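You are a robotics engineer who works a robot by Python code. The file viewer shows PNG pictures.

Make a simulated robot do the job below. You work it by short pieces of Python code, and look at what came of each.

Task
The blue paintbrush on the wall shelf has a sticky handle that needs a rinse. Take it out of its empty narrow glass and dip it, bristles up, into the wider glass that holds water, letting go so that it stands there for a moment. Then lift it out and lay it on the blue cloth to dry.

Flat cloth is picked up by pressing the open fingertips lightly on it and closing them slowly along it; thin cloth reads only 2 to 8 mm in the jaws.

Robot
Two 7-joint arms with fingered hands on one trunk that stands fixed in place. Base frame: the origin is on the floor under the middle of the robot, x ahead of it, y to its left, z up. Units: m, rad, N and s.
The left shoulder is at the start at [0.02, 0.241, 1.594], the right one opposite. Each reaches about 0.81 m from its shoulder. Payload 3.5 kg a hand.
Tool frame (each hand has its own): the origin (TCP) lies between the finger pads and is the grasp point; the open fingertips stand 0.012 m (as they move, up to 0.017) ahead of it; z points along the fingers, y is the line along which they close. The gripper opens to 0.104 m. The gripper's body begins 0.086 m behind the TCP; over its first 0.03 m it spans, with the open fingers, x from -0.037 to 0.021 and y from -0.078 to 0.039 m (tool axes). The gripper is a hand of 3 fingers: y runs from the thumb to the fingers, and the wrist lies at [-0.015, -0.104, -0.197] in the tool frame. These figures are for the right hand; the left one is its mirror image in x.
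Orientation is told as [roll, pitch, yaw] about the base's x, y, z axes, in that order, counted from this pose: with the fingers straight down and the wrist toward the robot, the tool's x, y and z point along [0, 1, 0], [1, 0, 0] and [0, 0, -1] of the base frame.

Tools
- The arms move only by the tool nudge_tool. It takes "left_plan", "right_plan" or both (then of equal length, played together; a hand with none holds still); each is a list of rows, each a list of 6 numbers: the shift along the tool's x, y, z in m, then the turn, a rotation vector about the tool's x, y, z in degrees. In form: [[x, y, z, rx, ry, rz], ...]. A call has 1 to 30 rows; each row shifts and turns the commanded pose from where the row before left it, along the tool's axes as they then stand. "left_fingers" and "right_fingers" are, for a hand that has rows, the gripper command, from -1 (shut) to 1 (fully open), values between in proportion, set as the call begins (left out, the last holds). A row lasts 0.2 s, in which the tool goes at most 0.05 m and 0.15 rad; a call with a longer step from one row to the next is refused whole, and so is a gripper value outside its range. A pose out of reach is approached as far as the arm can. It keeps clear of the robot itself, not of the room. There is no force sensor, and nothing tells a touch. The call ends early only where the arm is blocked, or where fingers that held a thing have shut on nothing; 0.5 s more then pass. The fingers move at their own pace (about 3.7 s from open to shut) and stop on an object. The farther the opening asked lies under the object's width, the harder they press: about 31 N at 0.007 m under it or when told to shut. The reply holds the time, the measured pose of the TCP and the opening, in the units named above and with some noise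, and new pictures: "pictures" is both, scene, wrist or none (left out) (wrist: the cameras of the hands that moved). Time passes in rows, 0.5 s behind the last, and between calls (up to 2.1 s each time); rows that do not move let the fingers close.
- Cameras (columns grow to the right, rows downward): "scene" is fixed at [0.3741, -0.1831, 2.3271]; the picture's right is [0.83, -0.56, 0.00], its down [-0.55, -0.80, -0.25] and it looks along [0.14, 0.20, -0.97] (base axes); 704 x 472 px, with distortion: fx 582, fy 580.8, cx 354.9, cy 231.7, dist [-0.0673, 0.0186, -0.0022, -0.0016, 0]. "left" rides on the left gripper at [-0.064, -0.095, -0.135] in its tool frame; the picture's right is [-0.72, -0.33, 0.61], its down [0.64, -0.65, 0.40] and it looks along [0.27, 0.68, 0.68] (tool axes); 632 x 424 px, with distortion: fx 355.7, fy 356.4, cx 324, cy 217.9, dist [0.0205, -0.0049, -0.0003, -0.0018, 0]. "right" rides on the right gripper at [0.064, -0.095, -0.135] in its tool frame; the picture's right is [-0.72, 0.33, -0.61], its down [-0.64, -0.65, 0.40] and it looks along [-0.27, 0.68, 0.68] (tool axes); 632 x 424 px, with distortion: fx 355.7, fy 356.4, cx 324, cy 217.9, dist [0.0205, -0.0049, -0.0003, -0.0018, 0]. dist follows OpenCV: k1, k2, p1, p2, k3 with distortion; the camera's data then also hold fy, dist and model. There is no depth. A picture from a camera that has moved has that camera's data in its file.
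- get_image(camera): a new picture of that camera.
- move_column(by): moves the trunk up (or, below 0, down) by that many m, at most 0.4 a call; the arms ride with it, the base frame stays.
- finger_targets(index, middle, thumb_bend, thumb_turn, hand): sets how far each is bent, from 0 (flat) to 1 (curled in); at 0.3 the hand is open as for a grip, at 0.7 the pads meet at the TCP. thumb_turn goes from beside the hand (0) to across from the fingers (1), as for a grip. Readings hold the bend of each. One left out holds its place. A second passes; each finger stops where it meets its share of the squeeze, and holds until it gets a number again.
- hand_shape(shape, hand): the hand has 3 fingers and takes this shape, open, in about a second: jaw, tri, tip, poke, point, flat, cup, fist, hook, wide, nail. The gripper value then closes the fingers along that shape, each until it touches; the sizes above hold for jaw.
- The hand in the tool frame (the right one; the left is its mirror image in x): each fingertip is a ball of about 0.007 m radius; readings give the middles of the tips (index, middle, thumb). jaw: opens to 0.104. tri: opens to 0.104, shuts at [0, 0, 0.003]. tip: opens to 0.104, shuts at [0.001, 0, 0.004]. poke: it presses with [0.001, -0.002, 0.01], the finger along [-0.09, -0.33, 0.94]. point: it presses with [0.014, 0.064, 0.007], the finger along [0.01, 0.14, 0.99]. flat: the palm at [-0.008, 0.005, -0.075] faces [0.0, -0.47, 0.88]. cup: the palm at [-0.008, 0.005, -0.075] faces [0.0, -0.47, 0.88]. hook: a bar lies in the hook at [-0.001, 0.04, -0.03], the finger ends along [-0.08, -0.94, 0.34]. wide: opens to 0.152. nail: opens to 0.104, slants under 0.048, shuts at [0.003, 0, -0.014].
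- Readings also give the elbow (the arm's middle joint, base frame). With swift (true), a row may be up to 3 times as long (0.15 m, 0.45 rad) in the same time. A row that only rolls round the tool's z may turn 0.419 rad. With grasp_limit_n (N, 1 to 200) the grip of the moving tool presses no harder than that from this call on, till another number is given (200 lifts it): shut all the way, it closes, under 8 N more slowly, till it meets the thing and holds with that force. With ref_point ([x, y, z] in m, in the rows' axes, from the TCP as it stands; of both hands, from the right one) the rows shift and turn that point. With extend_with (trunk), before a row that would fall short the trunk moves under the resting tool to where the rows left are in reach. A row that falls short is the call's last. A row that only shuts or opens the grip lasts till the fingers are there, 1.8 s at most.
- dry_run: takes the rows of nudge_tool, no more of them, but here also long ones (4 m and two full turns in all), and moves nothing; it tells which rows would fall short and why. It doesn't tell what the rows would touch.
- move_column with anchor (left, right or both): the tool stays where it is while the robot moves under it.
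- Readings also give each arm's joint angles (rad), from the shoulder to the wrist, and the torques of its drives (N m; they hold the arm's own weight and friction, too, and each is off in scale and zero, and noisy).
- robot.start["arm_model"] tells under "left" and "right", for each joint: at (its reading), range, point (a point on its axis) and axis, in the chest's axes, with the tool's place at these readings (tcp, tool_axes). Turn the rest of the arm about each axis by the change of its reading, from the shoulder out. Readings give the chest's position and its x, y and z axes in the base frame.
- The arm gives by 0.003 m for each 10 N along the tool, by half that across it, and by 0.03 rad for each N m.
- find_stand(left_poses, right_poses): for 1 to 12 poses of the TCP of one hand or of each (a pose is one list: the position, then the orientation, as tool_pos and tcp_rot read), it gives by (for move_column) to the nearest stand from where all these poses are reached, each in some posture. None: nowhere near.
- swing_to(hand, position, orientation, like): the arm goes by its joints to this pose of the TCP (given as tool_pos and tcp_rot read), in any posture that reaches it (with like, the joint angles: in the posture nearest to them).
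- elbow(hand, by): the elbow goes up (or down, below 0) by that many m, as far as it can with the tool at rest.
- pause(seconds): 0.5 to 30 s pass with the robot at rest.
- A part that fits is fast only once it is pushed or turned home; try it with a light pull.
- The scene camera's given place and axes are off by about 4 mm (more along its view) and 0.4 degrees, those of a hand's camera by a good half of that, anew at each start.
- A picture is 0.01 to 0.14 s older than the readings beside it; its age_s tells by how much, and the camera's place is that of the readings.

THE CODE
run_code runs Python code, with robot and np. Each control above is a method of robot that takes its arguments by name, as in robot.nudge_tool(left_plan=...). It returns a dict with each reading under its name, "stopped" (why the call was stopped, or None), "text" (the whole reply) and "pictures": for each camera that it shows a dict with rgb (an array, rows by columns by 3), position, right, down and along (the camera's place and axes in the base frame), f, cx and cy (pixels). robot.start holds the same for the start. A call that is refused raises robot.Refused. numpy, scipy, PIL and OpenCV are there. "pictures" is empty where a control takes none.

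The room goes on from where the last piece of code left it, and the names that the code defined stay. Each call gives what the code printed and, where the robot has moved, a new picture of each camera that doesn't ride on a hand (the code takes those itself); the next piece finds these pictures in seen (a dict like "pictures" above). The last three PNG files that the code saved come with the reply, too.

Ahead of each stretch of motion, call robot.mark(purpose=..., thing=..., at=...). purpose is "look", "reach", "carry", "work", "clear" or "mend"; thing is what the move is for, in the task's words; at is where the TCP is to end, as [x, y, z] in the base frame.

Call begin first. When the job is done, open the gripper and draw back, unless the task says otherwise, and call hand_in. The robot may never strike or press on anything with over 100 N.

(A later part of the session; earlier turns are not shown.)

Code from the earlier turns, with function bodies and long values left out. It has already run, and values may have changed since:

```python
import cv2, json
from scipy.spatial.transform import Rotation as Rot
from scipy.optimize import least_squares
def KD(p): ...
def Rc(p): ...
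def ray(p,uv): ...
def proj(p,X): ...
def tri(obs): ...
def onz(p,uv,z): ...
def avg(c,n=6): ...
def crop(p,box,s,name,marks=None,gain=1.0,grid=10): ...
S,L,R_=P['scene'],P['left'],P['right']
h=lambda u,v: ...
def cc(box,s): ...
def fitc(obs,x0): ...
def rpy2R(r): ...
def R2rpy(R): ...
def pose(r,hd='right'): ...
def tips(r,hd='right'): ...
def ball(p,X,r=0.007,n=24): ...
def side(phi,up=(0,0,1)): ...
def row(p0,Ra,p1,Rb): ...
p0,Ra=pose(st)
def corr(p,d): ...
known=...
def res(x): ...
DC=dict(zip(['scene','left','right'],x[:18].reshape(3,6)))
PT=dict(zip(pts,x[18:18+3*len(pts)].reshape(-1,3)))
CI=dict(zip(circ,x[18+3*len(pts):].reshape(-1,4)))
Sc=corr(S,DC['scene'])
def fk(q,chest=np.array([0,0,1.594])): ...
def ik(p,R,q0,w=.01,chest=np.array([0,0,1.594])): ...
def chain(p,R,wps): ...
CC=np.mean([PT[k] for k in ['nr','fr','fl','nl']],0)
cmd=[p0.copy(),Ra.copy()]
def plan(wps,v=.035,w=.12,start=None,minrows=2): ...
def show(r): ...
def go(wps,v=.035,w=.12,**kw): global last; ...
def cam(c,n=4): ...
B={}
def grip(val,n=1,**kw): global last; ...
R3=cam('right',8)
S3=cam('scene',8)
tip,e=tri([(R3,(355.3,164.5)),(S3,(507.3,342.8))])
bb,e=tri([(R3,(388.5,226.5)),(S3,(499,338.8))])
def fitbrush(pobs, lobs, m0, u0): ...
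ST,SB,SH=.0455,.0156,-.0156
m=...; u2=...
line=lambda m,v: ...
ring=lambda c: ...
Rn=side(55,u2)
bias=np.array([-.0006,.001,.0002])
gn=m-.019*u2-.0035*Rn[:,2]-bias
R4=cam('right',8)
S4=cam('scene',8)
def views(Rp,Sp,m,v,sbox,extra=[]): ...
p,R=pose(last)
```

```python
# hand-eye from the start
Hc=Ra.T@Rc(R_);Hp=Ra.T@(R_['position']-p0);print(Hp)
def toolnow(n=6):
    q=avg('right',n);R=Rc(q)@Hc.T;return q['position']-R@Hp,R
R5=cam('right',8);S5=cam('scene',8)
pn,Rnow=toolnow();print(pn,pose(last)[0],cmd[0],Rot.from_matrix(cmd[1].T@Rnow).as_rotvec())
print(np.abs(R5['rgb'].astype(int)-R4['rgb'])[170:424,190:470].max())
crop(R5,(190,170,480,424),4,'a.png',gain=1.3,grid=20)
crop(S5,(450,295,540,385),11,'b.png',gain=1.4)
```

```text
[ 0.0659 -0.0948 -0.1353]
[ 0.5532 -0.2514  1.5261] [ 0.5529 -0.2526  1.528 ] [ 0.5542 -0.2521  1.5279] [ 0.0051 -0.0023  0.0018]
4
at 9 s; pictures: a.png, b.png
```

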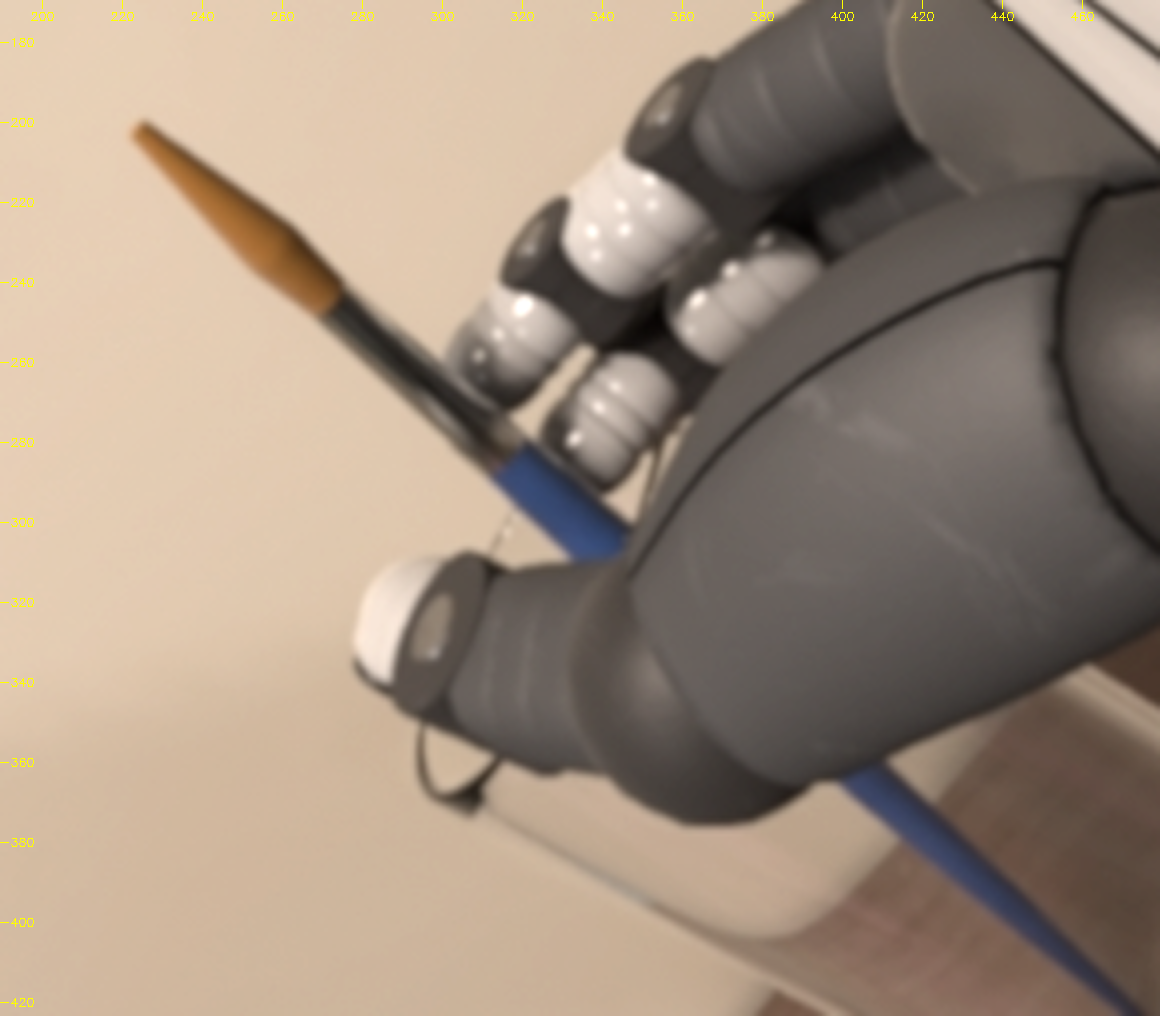

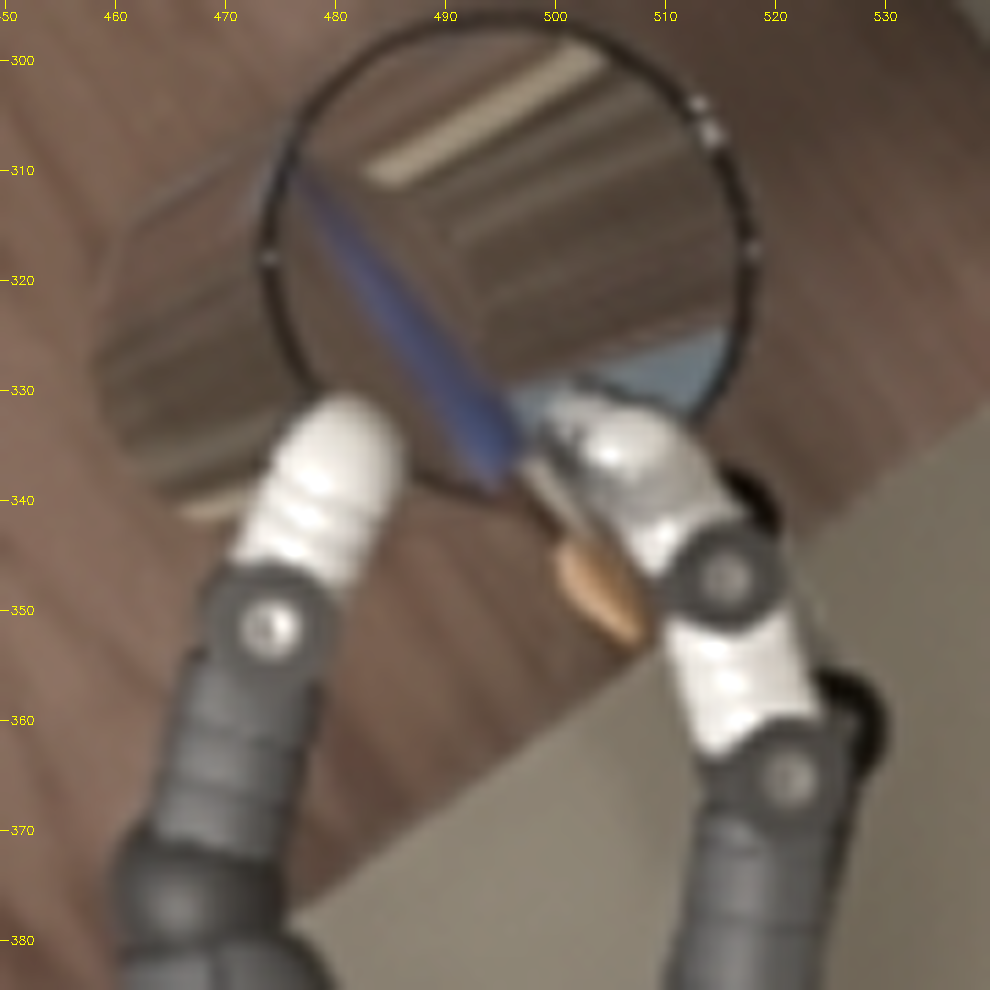

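```python
T0=dict(R_);T0['position']=np.array([.064,-.095,-.135]);T0['right'],T0['down'],T0['along']=Hc.T
fo=[([0.0059,0.0574,0.0028],known[4][2]),([-0.0115,0.0584,0.0035],known[5][2]),([0.0066,0.0209,0.0039],(314,255)),([-0.011,0.0221,0.0042],(337.3,273.5)),([0.0003,-0.0207,0.0033],(292,328)),
([0.0065,0.0178,0.0041],(314.3,258.5)),([-0.0106,0.017,0.0046],(338,279.3)),([0.0004,-0.0184,0.0033],(293.7,324.3))]
s=least_squares(lambda d:np.r_[(d-DC['right'])/([.002]*3+[.003]*3),np.concatenate([(proj(corr(T0,d),X)[0]-uv)/1.2 for X,uv in fo])],np.zeros(6),x_scale=.003)
print(s.x,np.round(s.fun,1));TC=corr(T0,s.x)
def intool(cm,p,R):
    q=dict(cm);q['position']=R.T@(cm['position']-p)
    for k in ['right','down','along']:q[k]=R.T@cm[k]
    return q
p,R=pose(last);ft=np.array(last['right_fingertips'])
# seen centres of index and thumb balls in the scene picture
so=[(ft[0],(508.3,336.8)),(ft[2],(481,335.9))]
s=least_squares(lambda d:np.r_[d/.001,np.concatenate([(proj(intool(S5,p+d,R),X)[0]-uv)/.4 for X,uv in so])],np.zeros(3),x_scale=.001);print(s.x,s.fun)
pt=p+s.x;St=intool(S5,pt,R)
mt,ut=fitbrush([(TC,ST,(223.7,201.5)),(St,ST,(507.5,352.6)),(TC,SB,(273,245.5)),(St,SB,(501.6,344.8)),(TC,SH,(318,285.3)),(St,SH,(495.3,336.6))],[(TC,(406,362.5)),(TC,(471,422)),(St,(487,324.5)),(St,(478,311.8))],[.017,0,0],[1,0,-.1])
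print(mt,ut);print(np.array(line(mt,ut)))
m3,u3=pt+R@mt,R@ut;print(m3,u3,np.degrees(np.arccos(u3[2])),np.degrees(np.arctan2(u3[1],u3[0])),m3-.18*u3, 'rim s',(1.507-m3[2])/u3[2])
```

```text
[-0.0006 -0.0018  0.0011 -0.0006 -0.0013 -0.0023] [-0.5 -0.7  0.2  0.3 -0.4 -0.2  0.1  0.2  0.7  0.2  0.4 -0.9  0.9 -0.9
  1.   0.7 -1.7 -0.  -2.9  0.2  1.1  0.1]
[0.0009 0.0012 0.0001] [ 0.8579  1.238   0.0986  0.0433 -0.6426 -0.0418  1.4645]
res [ 0.1  0.4 -0.6 -0.7  0.2  0.1  0.3  0.3 -0.4 -0.3  1.8  1.9  0.8 -0.2
  0.  -0.1]
[ 0.0148  0.0034 -0.0017] [ 0.9892 -0.056  -0.1355]
[[ 0.0598  0.0009 -0.0078]
 [ 0.0302  0.0025 -0.0038]
 [ 0.0148  0.0034 -0.0017]
 [-0.0007  0.0043  0.0004]
 [-0.0248  0.0057  0.0037]
 [-0.0446  0.0068  0.0065]
 [-0.0644  0.0079  0.0092]
 [-0.0842  0.009   0.0119]
 [-0.1039  0.0101  0.0146]
 [-0.1237  0.0113  0.0173]
 [-0.1435  0.0124  0.02  ]
 [-0.1534  0.0129  0.0214]
 [-0.1633  0.0135  0.0227]]
[ 0.5542 -0.2574  1.5421] [-0.2195 -0.2602  0.9403] 19.902051870709876 -130.15907974124627 [ 0.5937 -0.2106  1.3728] rim s -0.037318112732556606
at 9 s; pictures: none, as the robot has not moved
```

```python
def align(ut):
    ax=np.cross([1,0,0],ut);return Rot.from_rotvec(ax/np.linalg.norm(ax)*np.arcsin(np.linalg.norm(ax))).as_matrix()
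dR=align(ut);dp=mt-.016*ut-.0036*dR[:,2]
tg=(cmd[0]+cmd[1]@dp,cmd[1]@dR);print(dp,tg[0])
print(robot.dry_run(right_plan=chain(*cmd,[tg]))['text'])
robot.mark(purpose='mend',thing='blue paintbrush',at=tg[0].tolist())
go([tg],v=.014,w=.08,right_fingers=-0.73,grasp_limit_n=4)
R6=cam('right',8);S6=cam('scene',8)
ideal=line(np.array([.016,0,.0036]),np.array([1.,0,0]))
def tview(Rp,name='a.png',L_=None):
    crop(Rp,(170,170,470,424),4,name,np.vstack([proj(TC,ideal if L_ is None else L_)]+[ball(TC,np.array(X)) for X in last['right_fingertips']]),gain=1.3,grid=20)
tview(R6)
crop(S6,(450,295,540,385),11,'b.png',np.vstack([ball(S6,X) for X in tips(last)]),gain=1.3)
```

```text
[-0.0016  0.0043 -0.0031] [ 0.5561 -0.2567  1.5257]
every row is in reach
right fingertips at the last pose, as now bent (base frame): [[0.571, -0.265, 1.533], [0.574, -0.26, 1.517], [0.542, -0.243, 1.526]]
stopped None
t 10.6
right_tool_pos [0.5551, -0.2562, 1.5262]
right_tcp_rot [1.917, -0.031, -0.626]
right_gripper_width 0.0145
right_bend [0.66, 0.65, 0.65, 1.0]
right_fingertips [[0.0054, 0.0131, 0.0031], [-0.0106, 0.0139, 0.0028], [0.0014, -0.0112, 0.002]]
right_joint angles [0.258, 0.667, -0.215, 1.868, -0.312, -0.105, 2.787]
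right_joint torques [8.06, 4.84, 4.27, 3.86, -0.05, 0.42, -0.12]
right_elbow [0.1094, -0.4209, 1.3679]
chest position [0.0003, 0.0001, 1.5935]
err [-0.001   0.0005  0.0005] [ 0.0015 -0.0006 -0.0031]
at 11 s; pictures: scene, a.png, b.png
```

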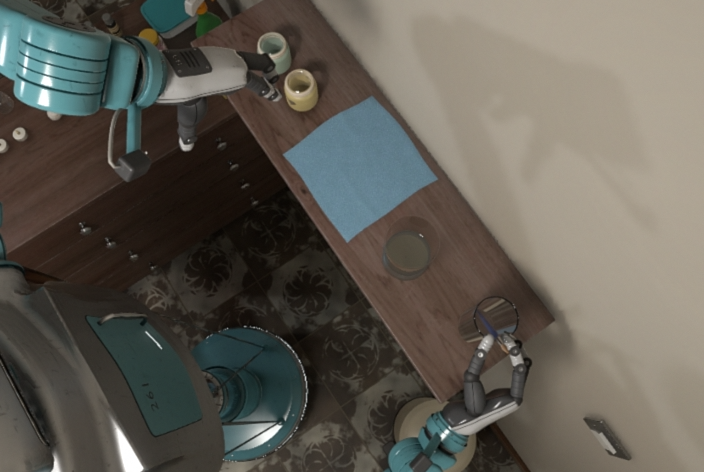

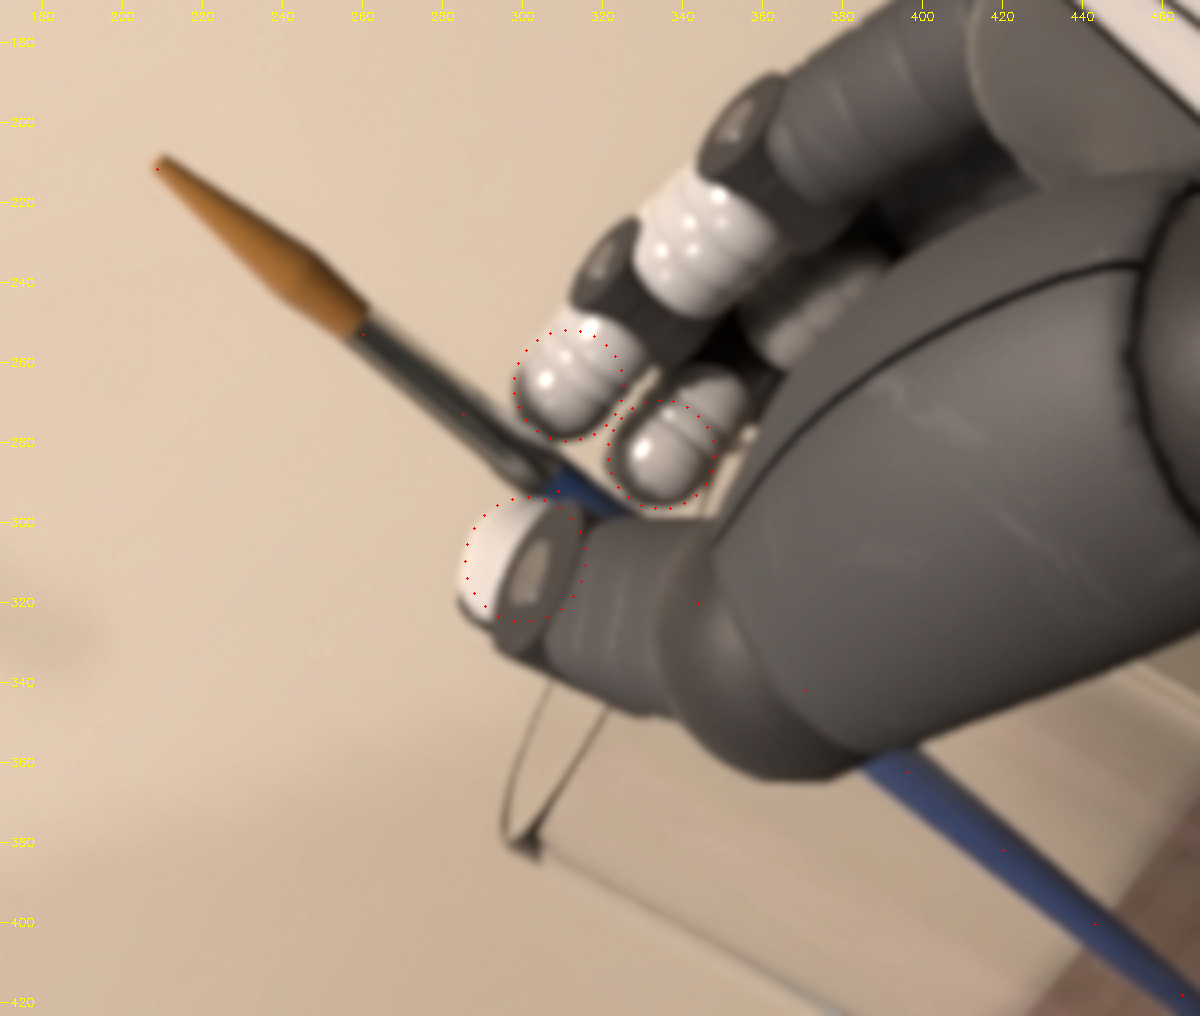

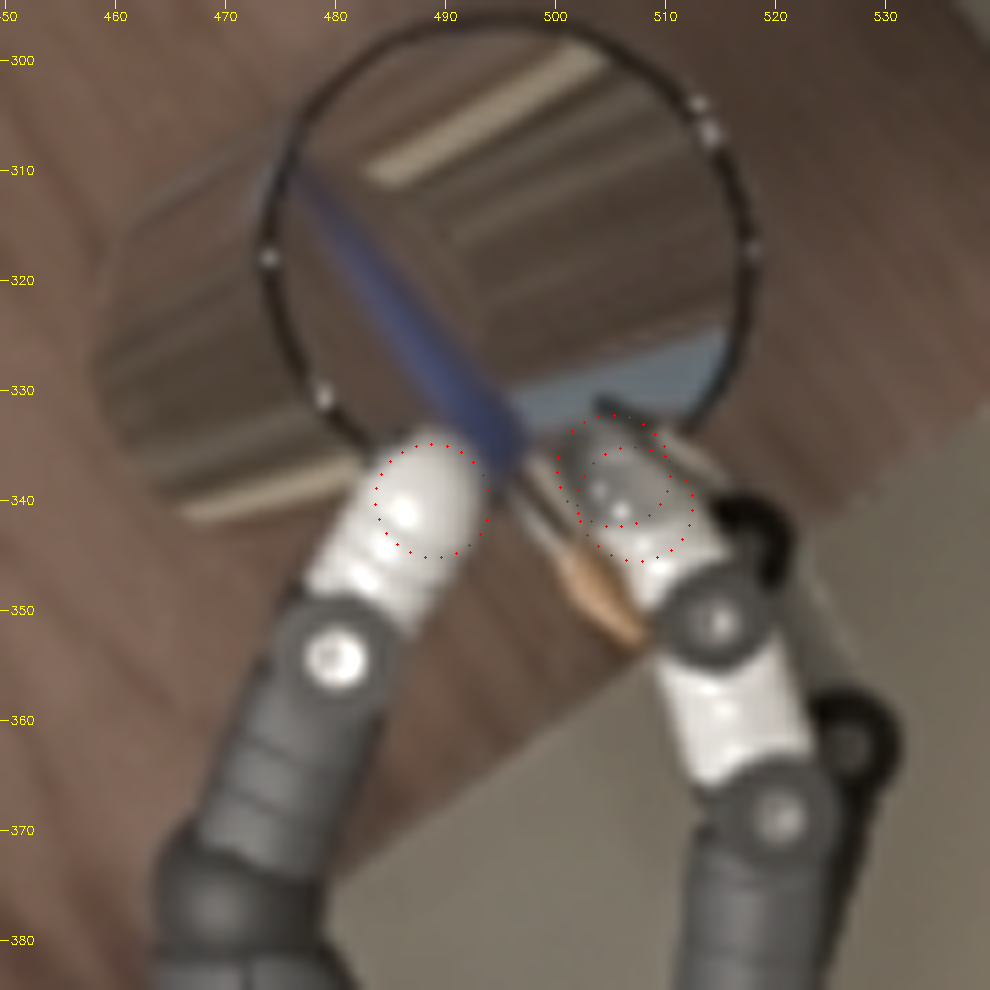

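```python
p,R=pose(last);print(R)
print((np.array([m3+s*u3 for s in [-.01,-.016,-.027]])-p)@R)
print(proj(S6,[m3+s*u3 for s in [ST,SB,-.01,-.016,-.027]]),proj(S6,tips(last)))
St=intool(S6,p,R)
mt,ut=fitbrush([(TC,ST,(208.7,210.3)),(St,ST,(507.5,352.6)),(TC,SB,(258.3,250.7)),(St,SB,(501.6,344.8)),(TC,SH,(306.5,289.8)),(St,SH,(495.6,336.9))],[(TC,(392,358.5)),(TC,(466,419)),(St,(487,324.5)),(St,(478,311.8))],[.017,0,0],[1,0,-.1])
print(mt,ut)
crop(S6,(475,320,525,360),22,'b.png',np.vstack([ball(S6,X) for X in tips(last)]+[proj(S6,[m3+s*u3 for s in [ST,SB,-.01,-.016,-.027]]),proj(S6,tips(last))]),gain=1.3,grid=5)
```

```text
[[-0.2224  0.81    0.5426]
 [-0.2579 -0.5856  0.7685]
 [ 0.9402  0.031   0.3392]]
[[ 0.0055  0.0004  0.004 ]
 [-0.0005  0.0004  0.004 ]
 [-0.0115  0.0003  0.004 ]]
[[506.8641 351.9212]
 [501.912  345.0721]
 [497.9619 339.6104]
 [497.0719 338.38  ]
 [495.4737 336.1707]] [[507.2437 340.349 ]
 [505.3278 337.3144]
 [488.8358 340.0493]]
res [-1.2 -0.4 -0.1 -0.8  0.5  0.5  0.9  0.2  0.8  0.6  2.   1.5  0.4  0.2
  0.4  0.1]
[0.0169 0.0008 0.0045] [1.     0.0036 0.0015]
at 11 s; pictures: b.png
```

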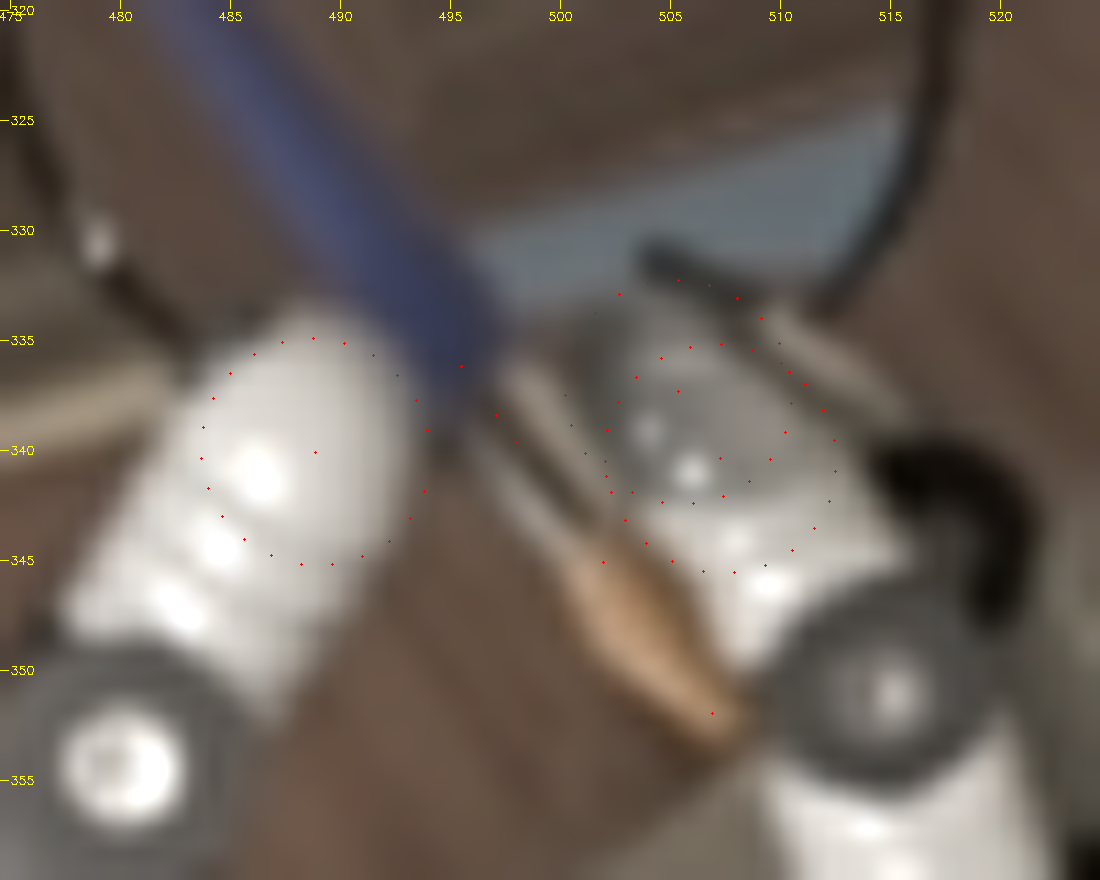

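```python
def bristle(rgb):
    a=rgb.astype(float);mk=((a[...,0]-a[...,2])/(a[...,0]+a[...,2]+1)>.33)&(a[...,0]>60)&(a[...,1]>.55*a[...,0])
    mk[:,420:]=0;mk[330:]=0;mk[:,:130]=0;mk[:130]=0
    n,l,s,c=cv2.connectedComponentsWithStats(mk.astype(np.uint8))
    if n<2:return None
    i=1+np.argmax(s[1:,4]);return np.round(c[i],1),s[i,4]
def watch(n=5):
    for _ in range(n):print(bristle(robot.get_image(camera='right')['pictures']['right']['rgb']))
print(bristle(R6['rgb']))
d=np.array([0,.0004,.0004])
last=robot.nudge_tool(right_plan=[list(d)+[0,0,0],[0]*6,[0]*6,[0]*6],right_fingers=-0.94,grasp_limit_n=4);cmd[0]=cmd[0]+cmd[1]@d;show(last)
watch(8)
R7=cam('right');S7=cam('scene');tview(R7)
crop(S7,(450,295,540,385),11,'b.png',gain=1.3)
```

```text
(array([237.6, 233.2]), np.int32(573))
stopped None
t 11.8
right_tool_pos [0.5552, -0.2562, 1.5264]
right_tcp_rot [1.918, -0.029, -0.624]
right_gripper_width 0.0045
right_bend [0.68, 0.67, 0.68, 1.0]
right_fingertips [[0.0061, 0.0095, 0.0041], [-0.0112, 0.0096, 0.0043], [0.0001, -0.0106, 0.0029]]
right_joint angles [0.258, 0.667, -0.216, 1.868, -0.311, -0.105, 2.789]
right_joint torques [8.59, 5.58, 3.99, 3.96, -0.05, 0.55, -0.13]
right_elbow [0.1094, -0.4209, 1.3679]
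chest position [0.0003, 0.0001, 1.5934]
err [-0.0015  0.0005  0.0006] [ 0.0027  0.0005 -0.0005]
(array([233.7, 238.4]), np.int32(588))
(array([233.7, 238.3]), np.int32(589))
(array([233.7, 238.3]), np.int32(595))
(array([233.7, 238.3]), np.int32(589))
(array([233.6, 238.3]), np.int32(593))
(array([233.4, 238.2]), np.int32(584))
(array([233.4, 238.2]), np.int32(584))
(array([233.6, 238.3]), np.int32(590))
at 12 s; pictures: scene, a.png, b.png
```

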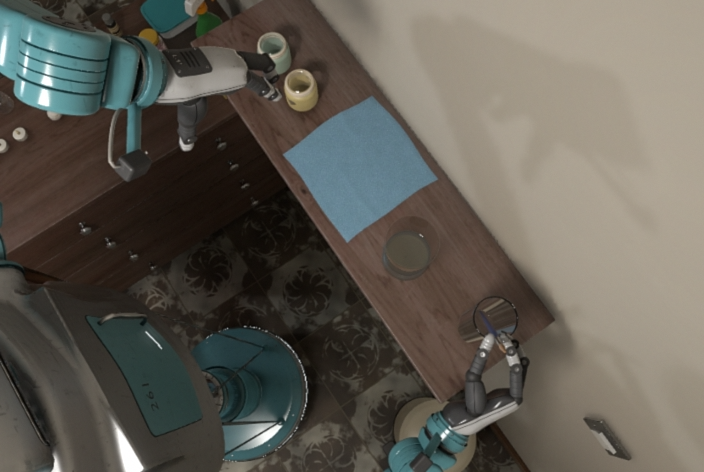

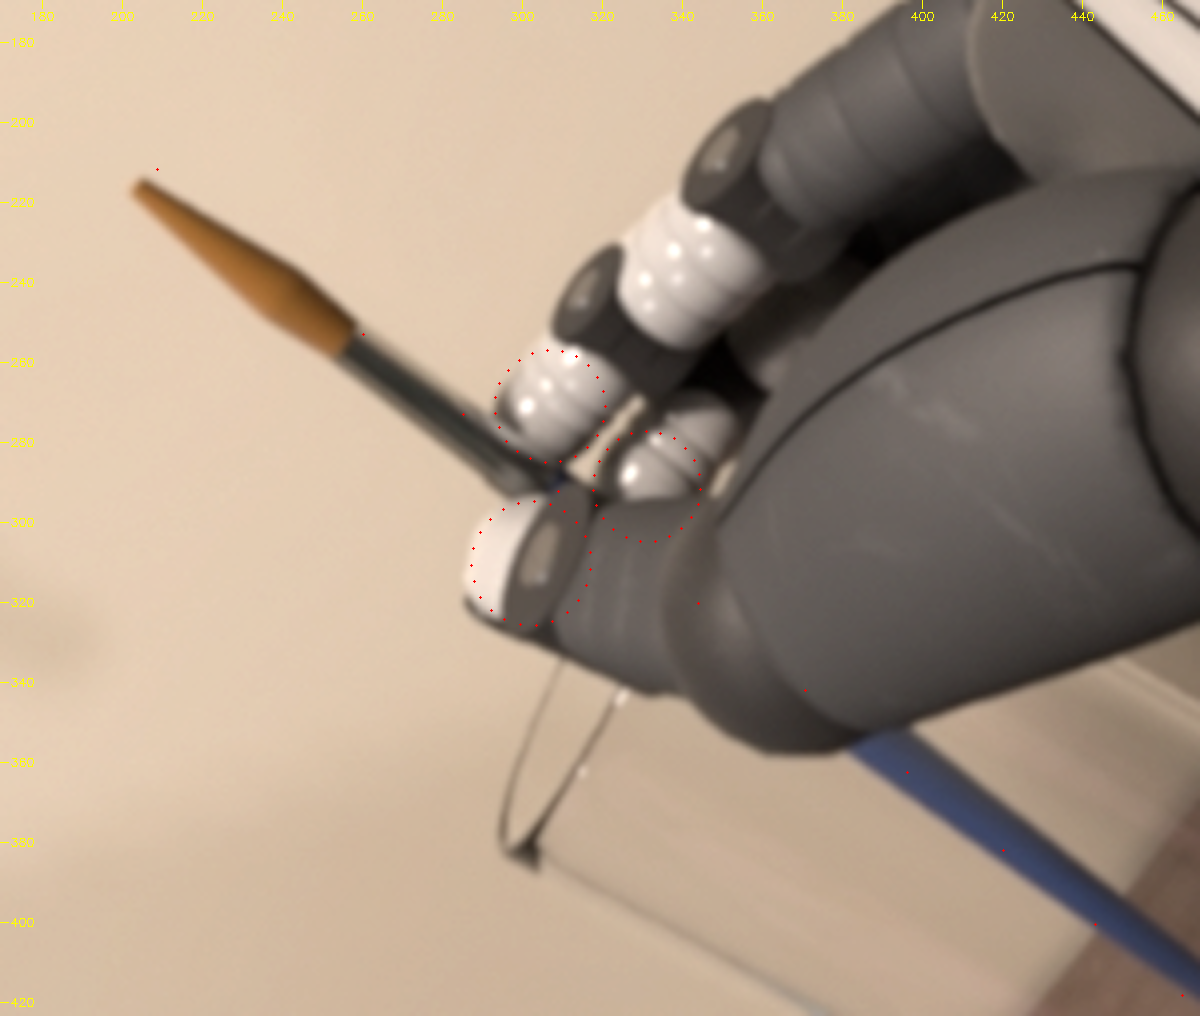

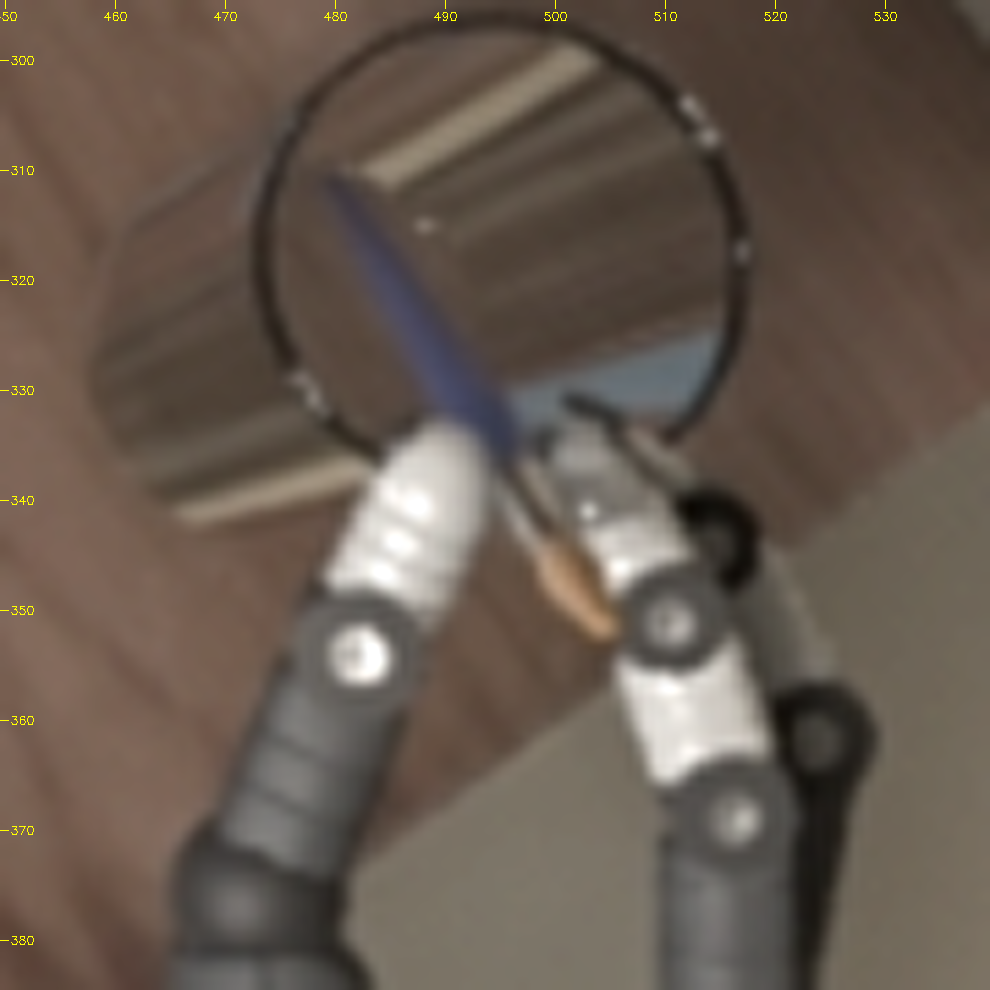

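```python
Ru=side(55);N=CI['nrim']
top=np.array([N[0],N[1],1.635])-.0036*Ru[:,2]
robot.mark(purpose='carry',thing='blue paintbrush',at=[.55,-.07,1.53])
w1=cmd[0]+[.002,.002,.015]
go([(w1,cmd[1]),(top-[0,0,.03],Ru),(top,Ru)],v=.022,w=.08)
watch(3)
R8=cam('right');S8=cam('scene');tview(R8)
crop(S8,(450,265,550,365),10,'b.png',gain=1.3)
```

```text
stopped None
t 13.8
right_tool_pos [0.5767, -0.2324, 1.6351]
right_tcp_rot [1.572, 0.003, -0.612]
right_gripper_width 0.0045
right_bend [0.69, 0.68, 0.68, 1.0]
right_fingertips [[0.0061, 0.0095, 0.0041], [-0.0112, 0.0096, 0.0043], [0.0001, -0.0106, 0.0029]]
right_joint angles [0.956, 1.042, -0.698, 1.965, 0.522, -0.592, 2.363]
right_joint torques [10.18, 4.17, 6.65, 1.24, -0.36, 0.83, -0.06]
right_elbow [0.1714, -0.4932, 1.5136]
chest position [0.0013, -0.0004, 1.5944]
err [-0.0003  0.0019  0.0001] [-0.0011  0.0012  0.003 ]
(array([235.5, 236.3]), np.int32(612))
(array([235.5, 236.3]), np.int32(607))
(array([235.4, 236.2]), np.int32(609))
at 14 s; pictures: scene, a.png, b.png
```

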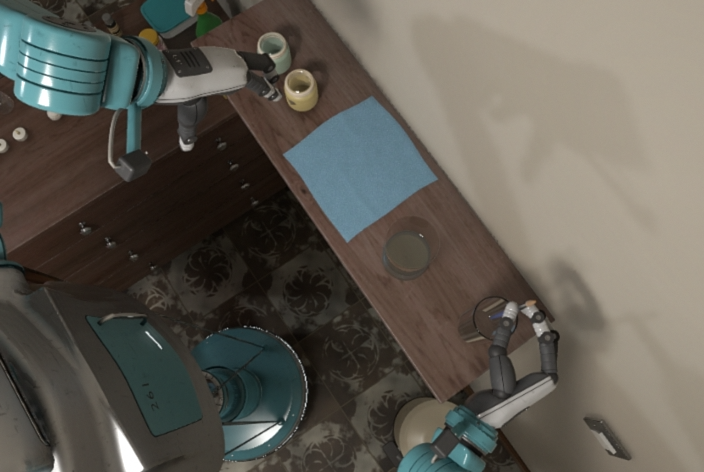

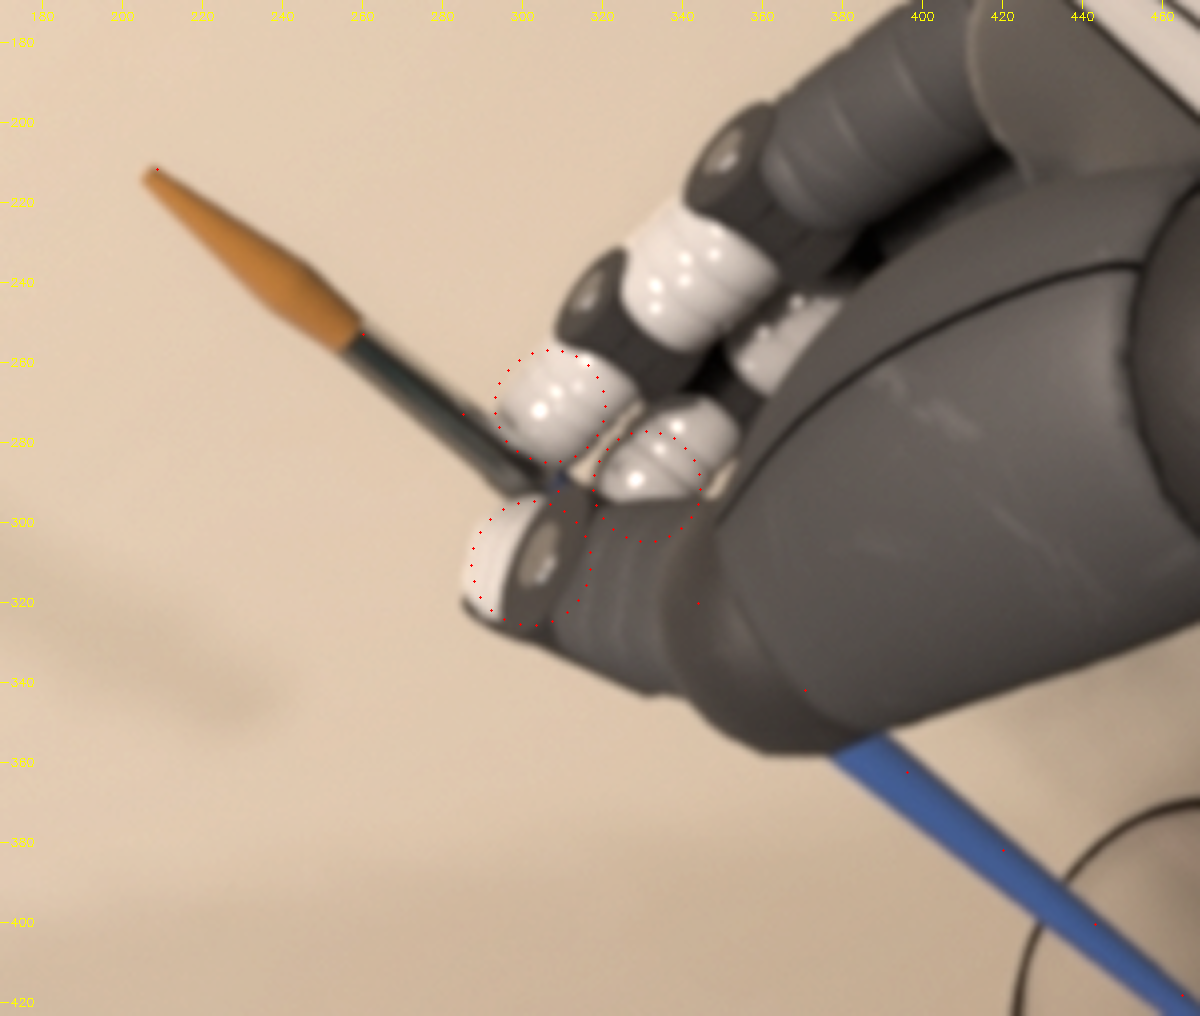

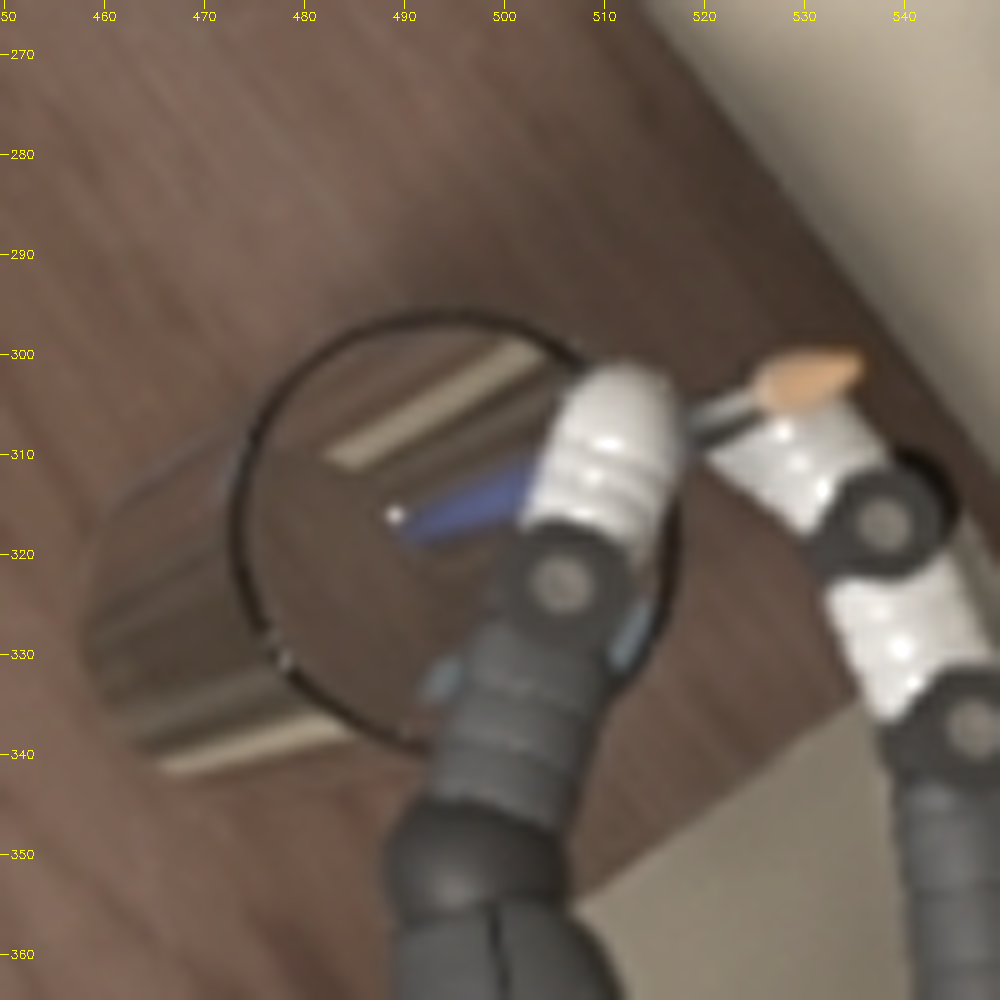

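```python
Wc=np.array([.550,-.0695]);ld=np.array([np.cos(np.radians(78)),np.sin(np.radians(78)),0])
def leanR(deg): return Rot.from_rotvec(np.cross([0,0,1],ld)*np.radians(deg)).as_matrix()@Ru
bt_=np.array([-.165,0,.0036])
def atfoot(off,z,deg):
    R=leanR(deg);return np.r_[Wc,z]+off*ld-R@bt_,R
Rf=rpy2R([0,np.radians(-3),np.radians(45)]);gf=CC+Rf[:,0]*.05+[0,0,.012]
wps=[(top+[0,0,.052],Ru),(top+[-.003,.016,.067],Ru),atfoot(-.06,1.533,1),atfoot(-.015,1.518,3),atfoot(-.004,1.49,5),atfoot(-.012,1.425,14)]
print(robot.dry_run(right_plan=chain(*cmd,wps+[atfoot(-.032,1.375,31),atfoot(0,1.51,25),(gf+[0,0,.15],Rf),(gf,Rf)]))['text'])
robot.mark(purpose='carry',thing='blue paintbrush',at=atfoot(-.031,1.376,30)[0].tolist())
go(wps,v=.03,w=.08)
watch(3)
R9=cam('right');S9=cam('scene');L9=cam('left')
p,R=pose(last);wl=[p+R@q for q in ideal]
tview(R9)
crop(S9,(370,170,470,290),8,'b.png',proj(S9,wl),gain=1.3)
crop(L9,(490,0,632,230),5,'c.png',proj(L9,wl),gain=1.3)
```

```text
every row is in reach
right fingertips at the last pose, as now bent (base frame): [[0.546, 0.157, 1.369], [0.559, 0.146, 1.369], [0.537, 0.139, 1.369]]
stopped None
t 16.8
right_tool_pos [0.552, -0.0436, 1.5853]
right_tcp_rot [1.343, -0.097, -0.603]
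right_gripper_width 0.0045
right_bend [0.69, 0.68, 0.68, 1.0]
right_fingertips [[0.0061, 0.0095, 0.0041], [-0.0112, 0.0096, 0.0043], [0.0001, -0.0106, 0.0029]]
right_joint angles [1.148, 0.592, -1.03, 2.066, 0.166, -1.148, 2.402]
right_joint torques [12.93, -0.22, 6.07, 1.44, -0.6, 0.43, -0.12]
right_elbow [0.266, -0.3893, 1.4978]
chest position [0.0013, -0.0003, 1.594]
err [-0.0018  0.0014 -0.0006] [-0.0033 -0.0025 -0.0016]
(array([236. , 236.3]), np.int32(609))
(array([235.9, 236.3]), np.int32(610))
(array([235.8, 236.2]), np.int32(615))
at 17 s; pictures: scene, a.png, b.png, c.png
```

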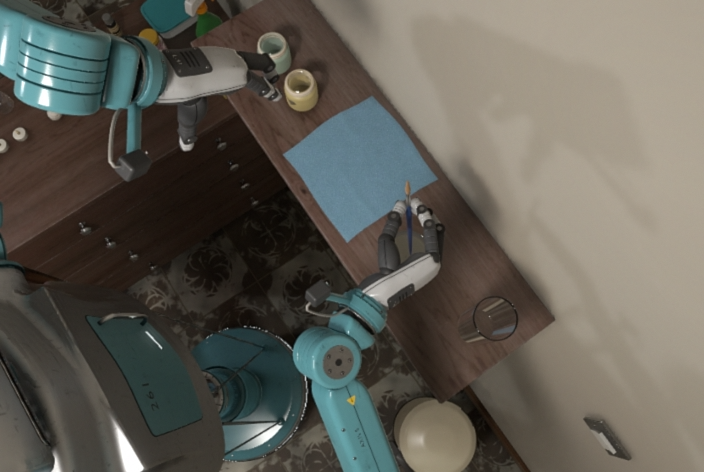

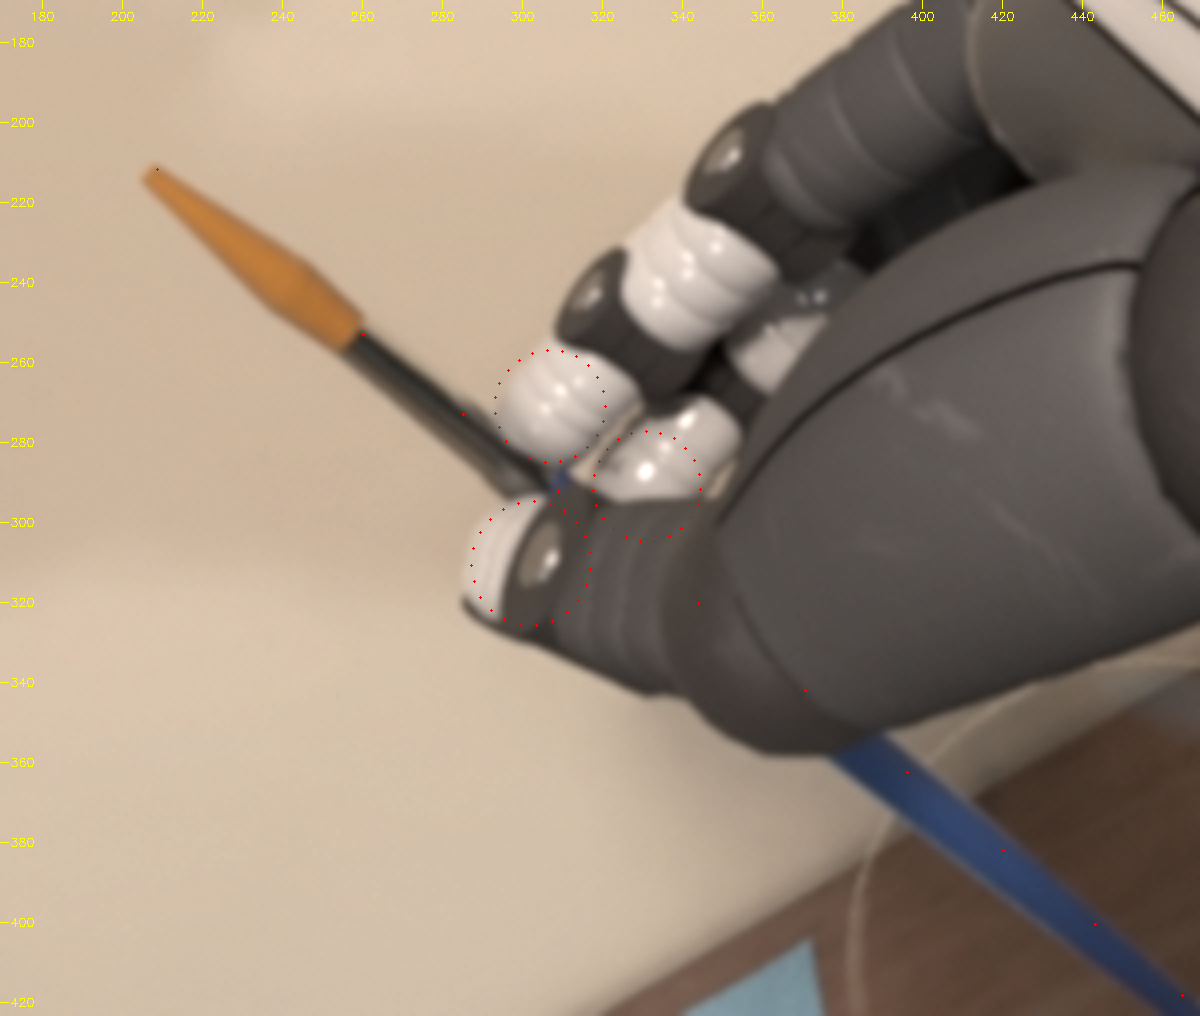

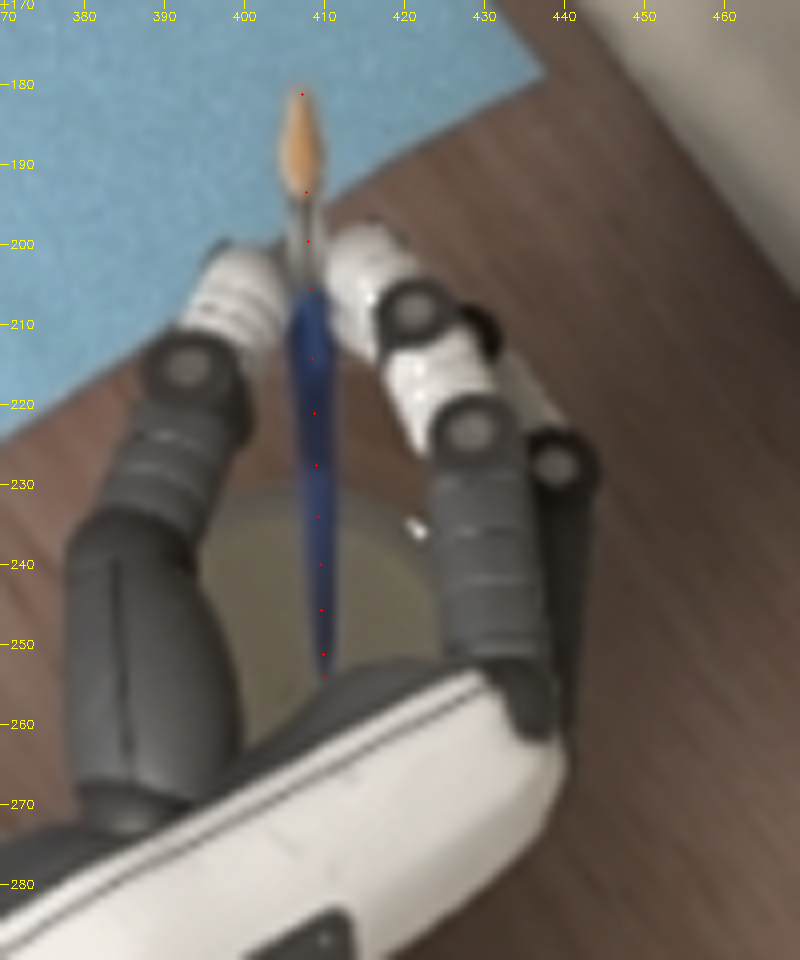

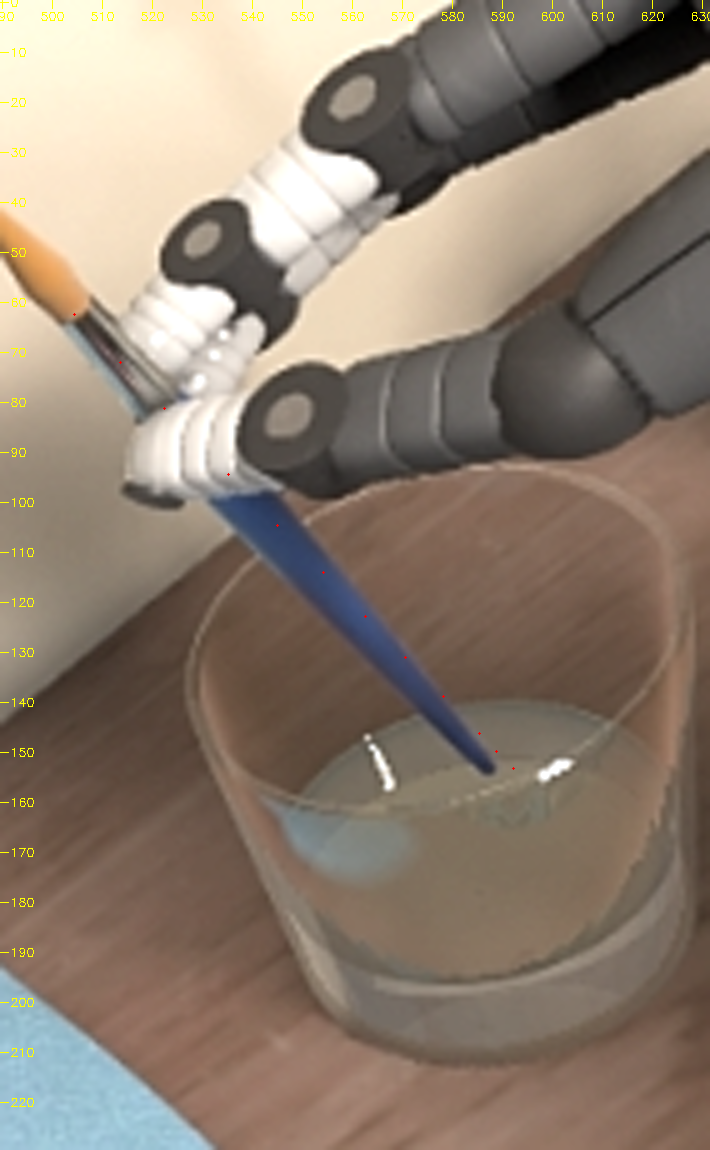

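```python
Lt=intool(L9,p,R);St=intool(S9,p,R)
foot,e=tri([(Lt,(587.3,153.6)),(St,(410,253.8))]);print(foot,e)
mt,ut=fitbrush([(TC,ST,(206.5,212.6)),(St,ST,(407,180.7)),(TC,SB,(257.5,253.5)),(St,SB,(407.3,193.3)),(St,SH,(408,205.7)),(Lt,SB,(505,61.5))],[(TC,(384,356)),(TC,(463.5,420)),(St,(409.3,235)),(St,(410,252)),(Lt,(587.3,153.6)),(Lt,(560,122.5)),(Lt,(538.5,98))],[.017,0,0],[1,0,0])
print(mt,ut)
ss=np.linspace(-.17,-.19,21);print(ss[np.argmin(np.linalg.norm(proj(Lt,[mt+s*ut for s in ss])-[587.6,154],axis=1))])
for z in [1.36,1.37,1.38,1.39,1.4045]:
    for r in [.034,.038]:
        q=proj(L9,ring([*Wc,z,r]));q2=proj(Sc,ring([*Wc,z,r]));print(z,r,q[:,1].min().round(1),q[:,1].max().round(1),'|',q2[:,1].min().round(1),q2[:,1].max().round(1))
im=L9['rgb'][120:225,530:632].astype(float);im=np.clip((im-70)*4,0,255).astype(np.uint8)
q=dict(L9);q['rgb']=np.clip((avg('left',10)['rgb'].astype(float)-55)*3.5,0,255).astype(np.uint8);crop(q,(525,115,632,222),9,'c.png')
```

```text
[-0.1614 -0.0001  0.0074] [0.0001, 0.0001]
res [-0.2 -1.  -0.6  0.8  0.8 -0.  -0.3  0.2 -0.4 -0.6 -0.8  1.2 -0.4  0.1
  0.2  0.  -0.7  0.2  0.8]
[ 0.0169 -0.001   0.0036] [ 0.9999 -0.0058 -0.0159]
-0.17900000000000002
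1.36 0.034 161.2 209.4 | 238.8 277.8
1.36 0.038 158.5 212.4 | 236.5 280.1
1.37 0.034 157.1 205.9 | 237.4 276.8
1.37 0.038 154.3 208.9 | 235.1 279.1
1.38 0.034 152.8 202.3 | 236.0 275.8
1.38 0.038 150.0 205.3 | 233.7 278.1
1.39 0.034 148.5 198.6 | 234.6 274.7
1.39 0.038 145.6 201.7 | 232.3 277.1
1.4045 0.034 141.9 192.9 | 232.5 273.2
1.4045 0.038 139.0 196.1 | 230.1 275.6
at 17 s; pictures: c.png
```

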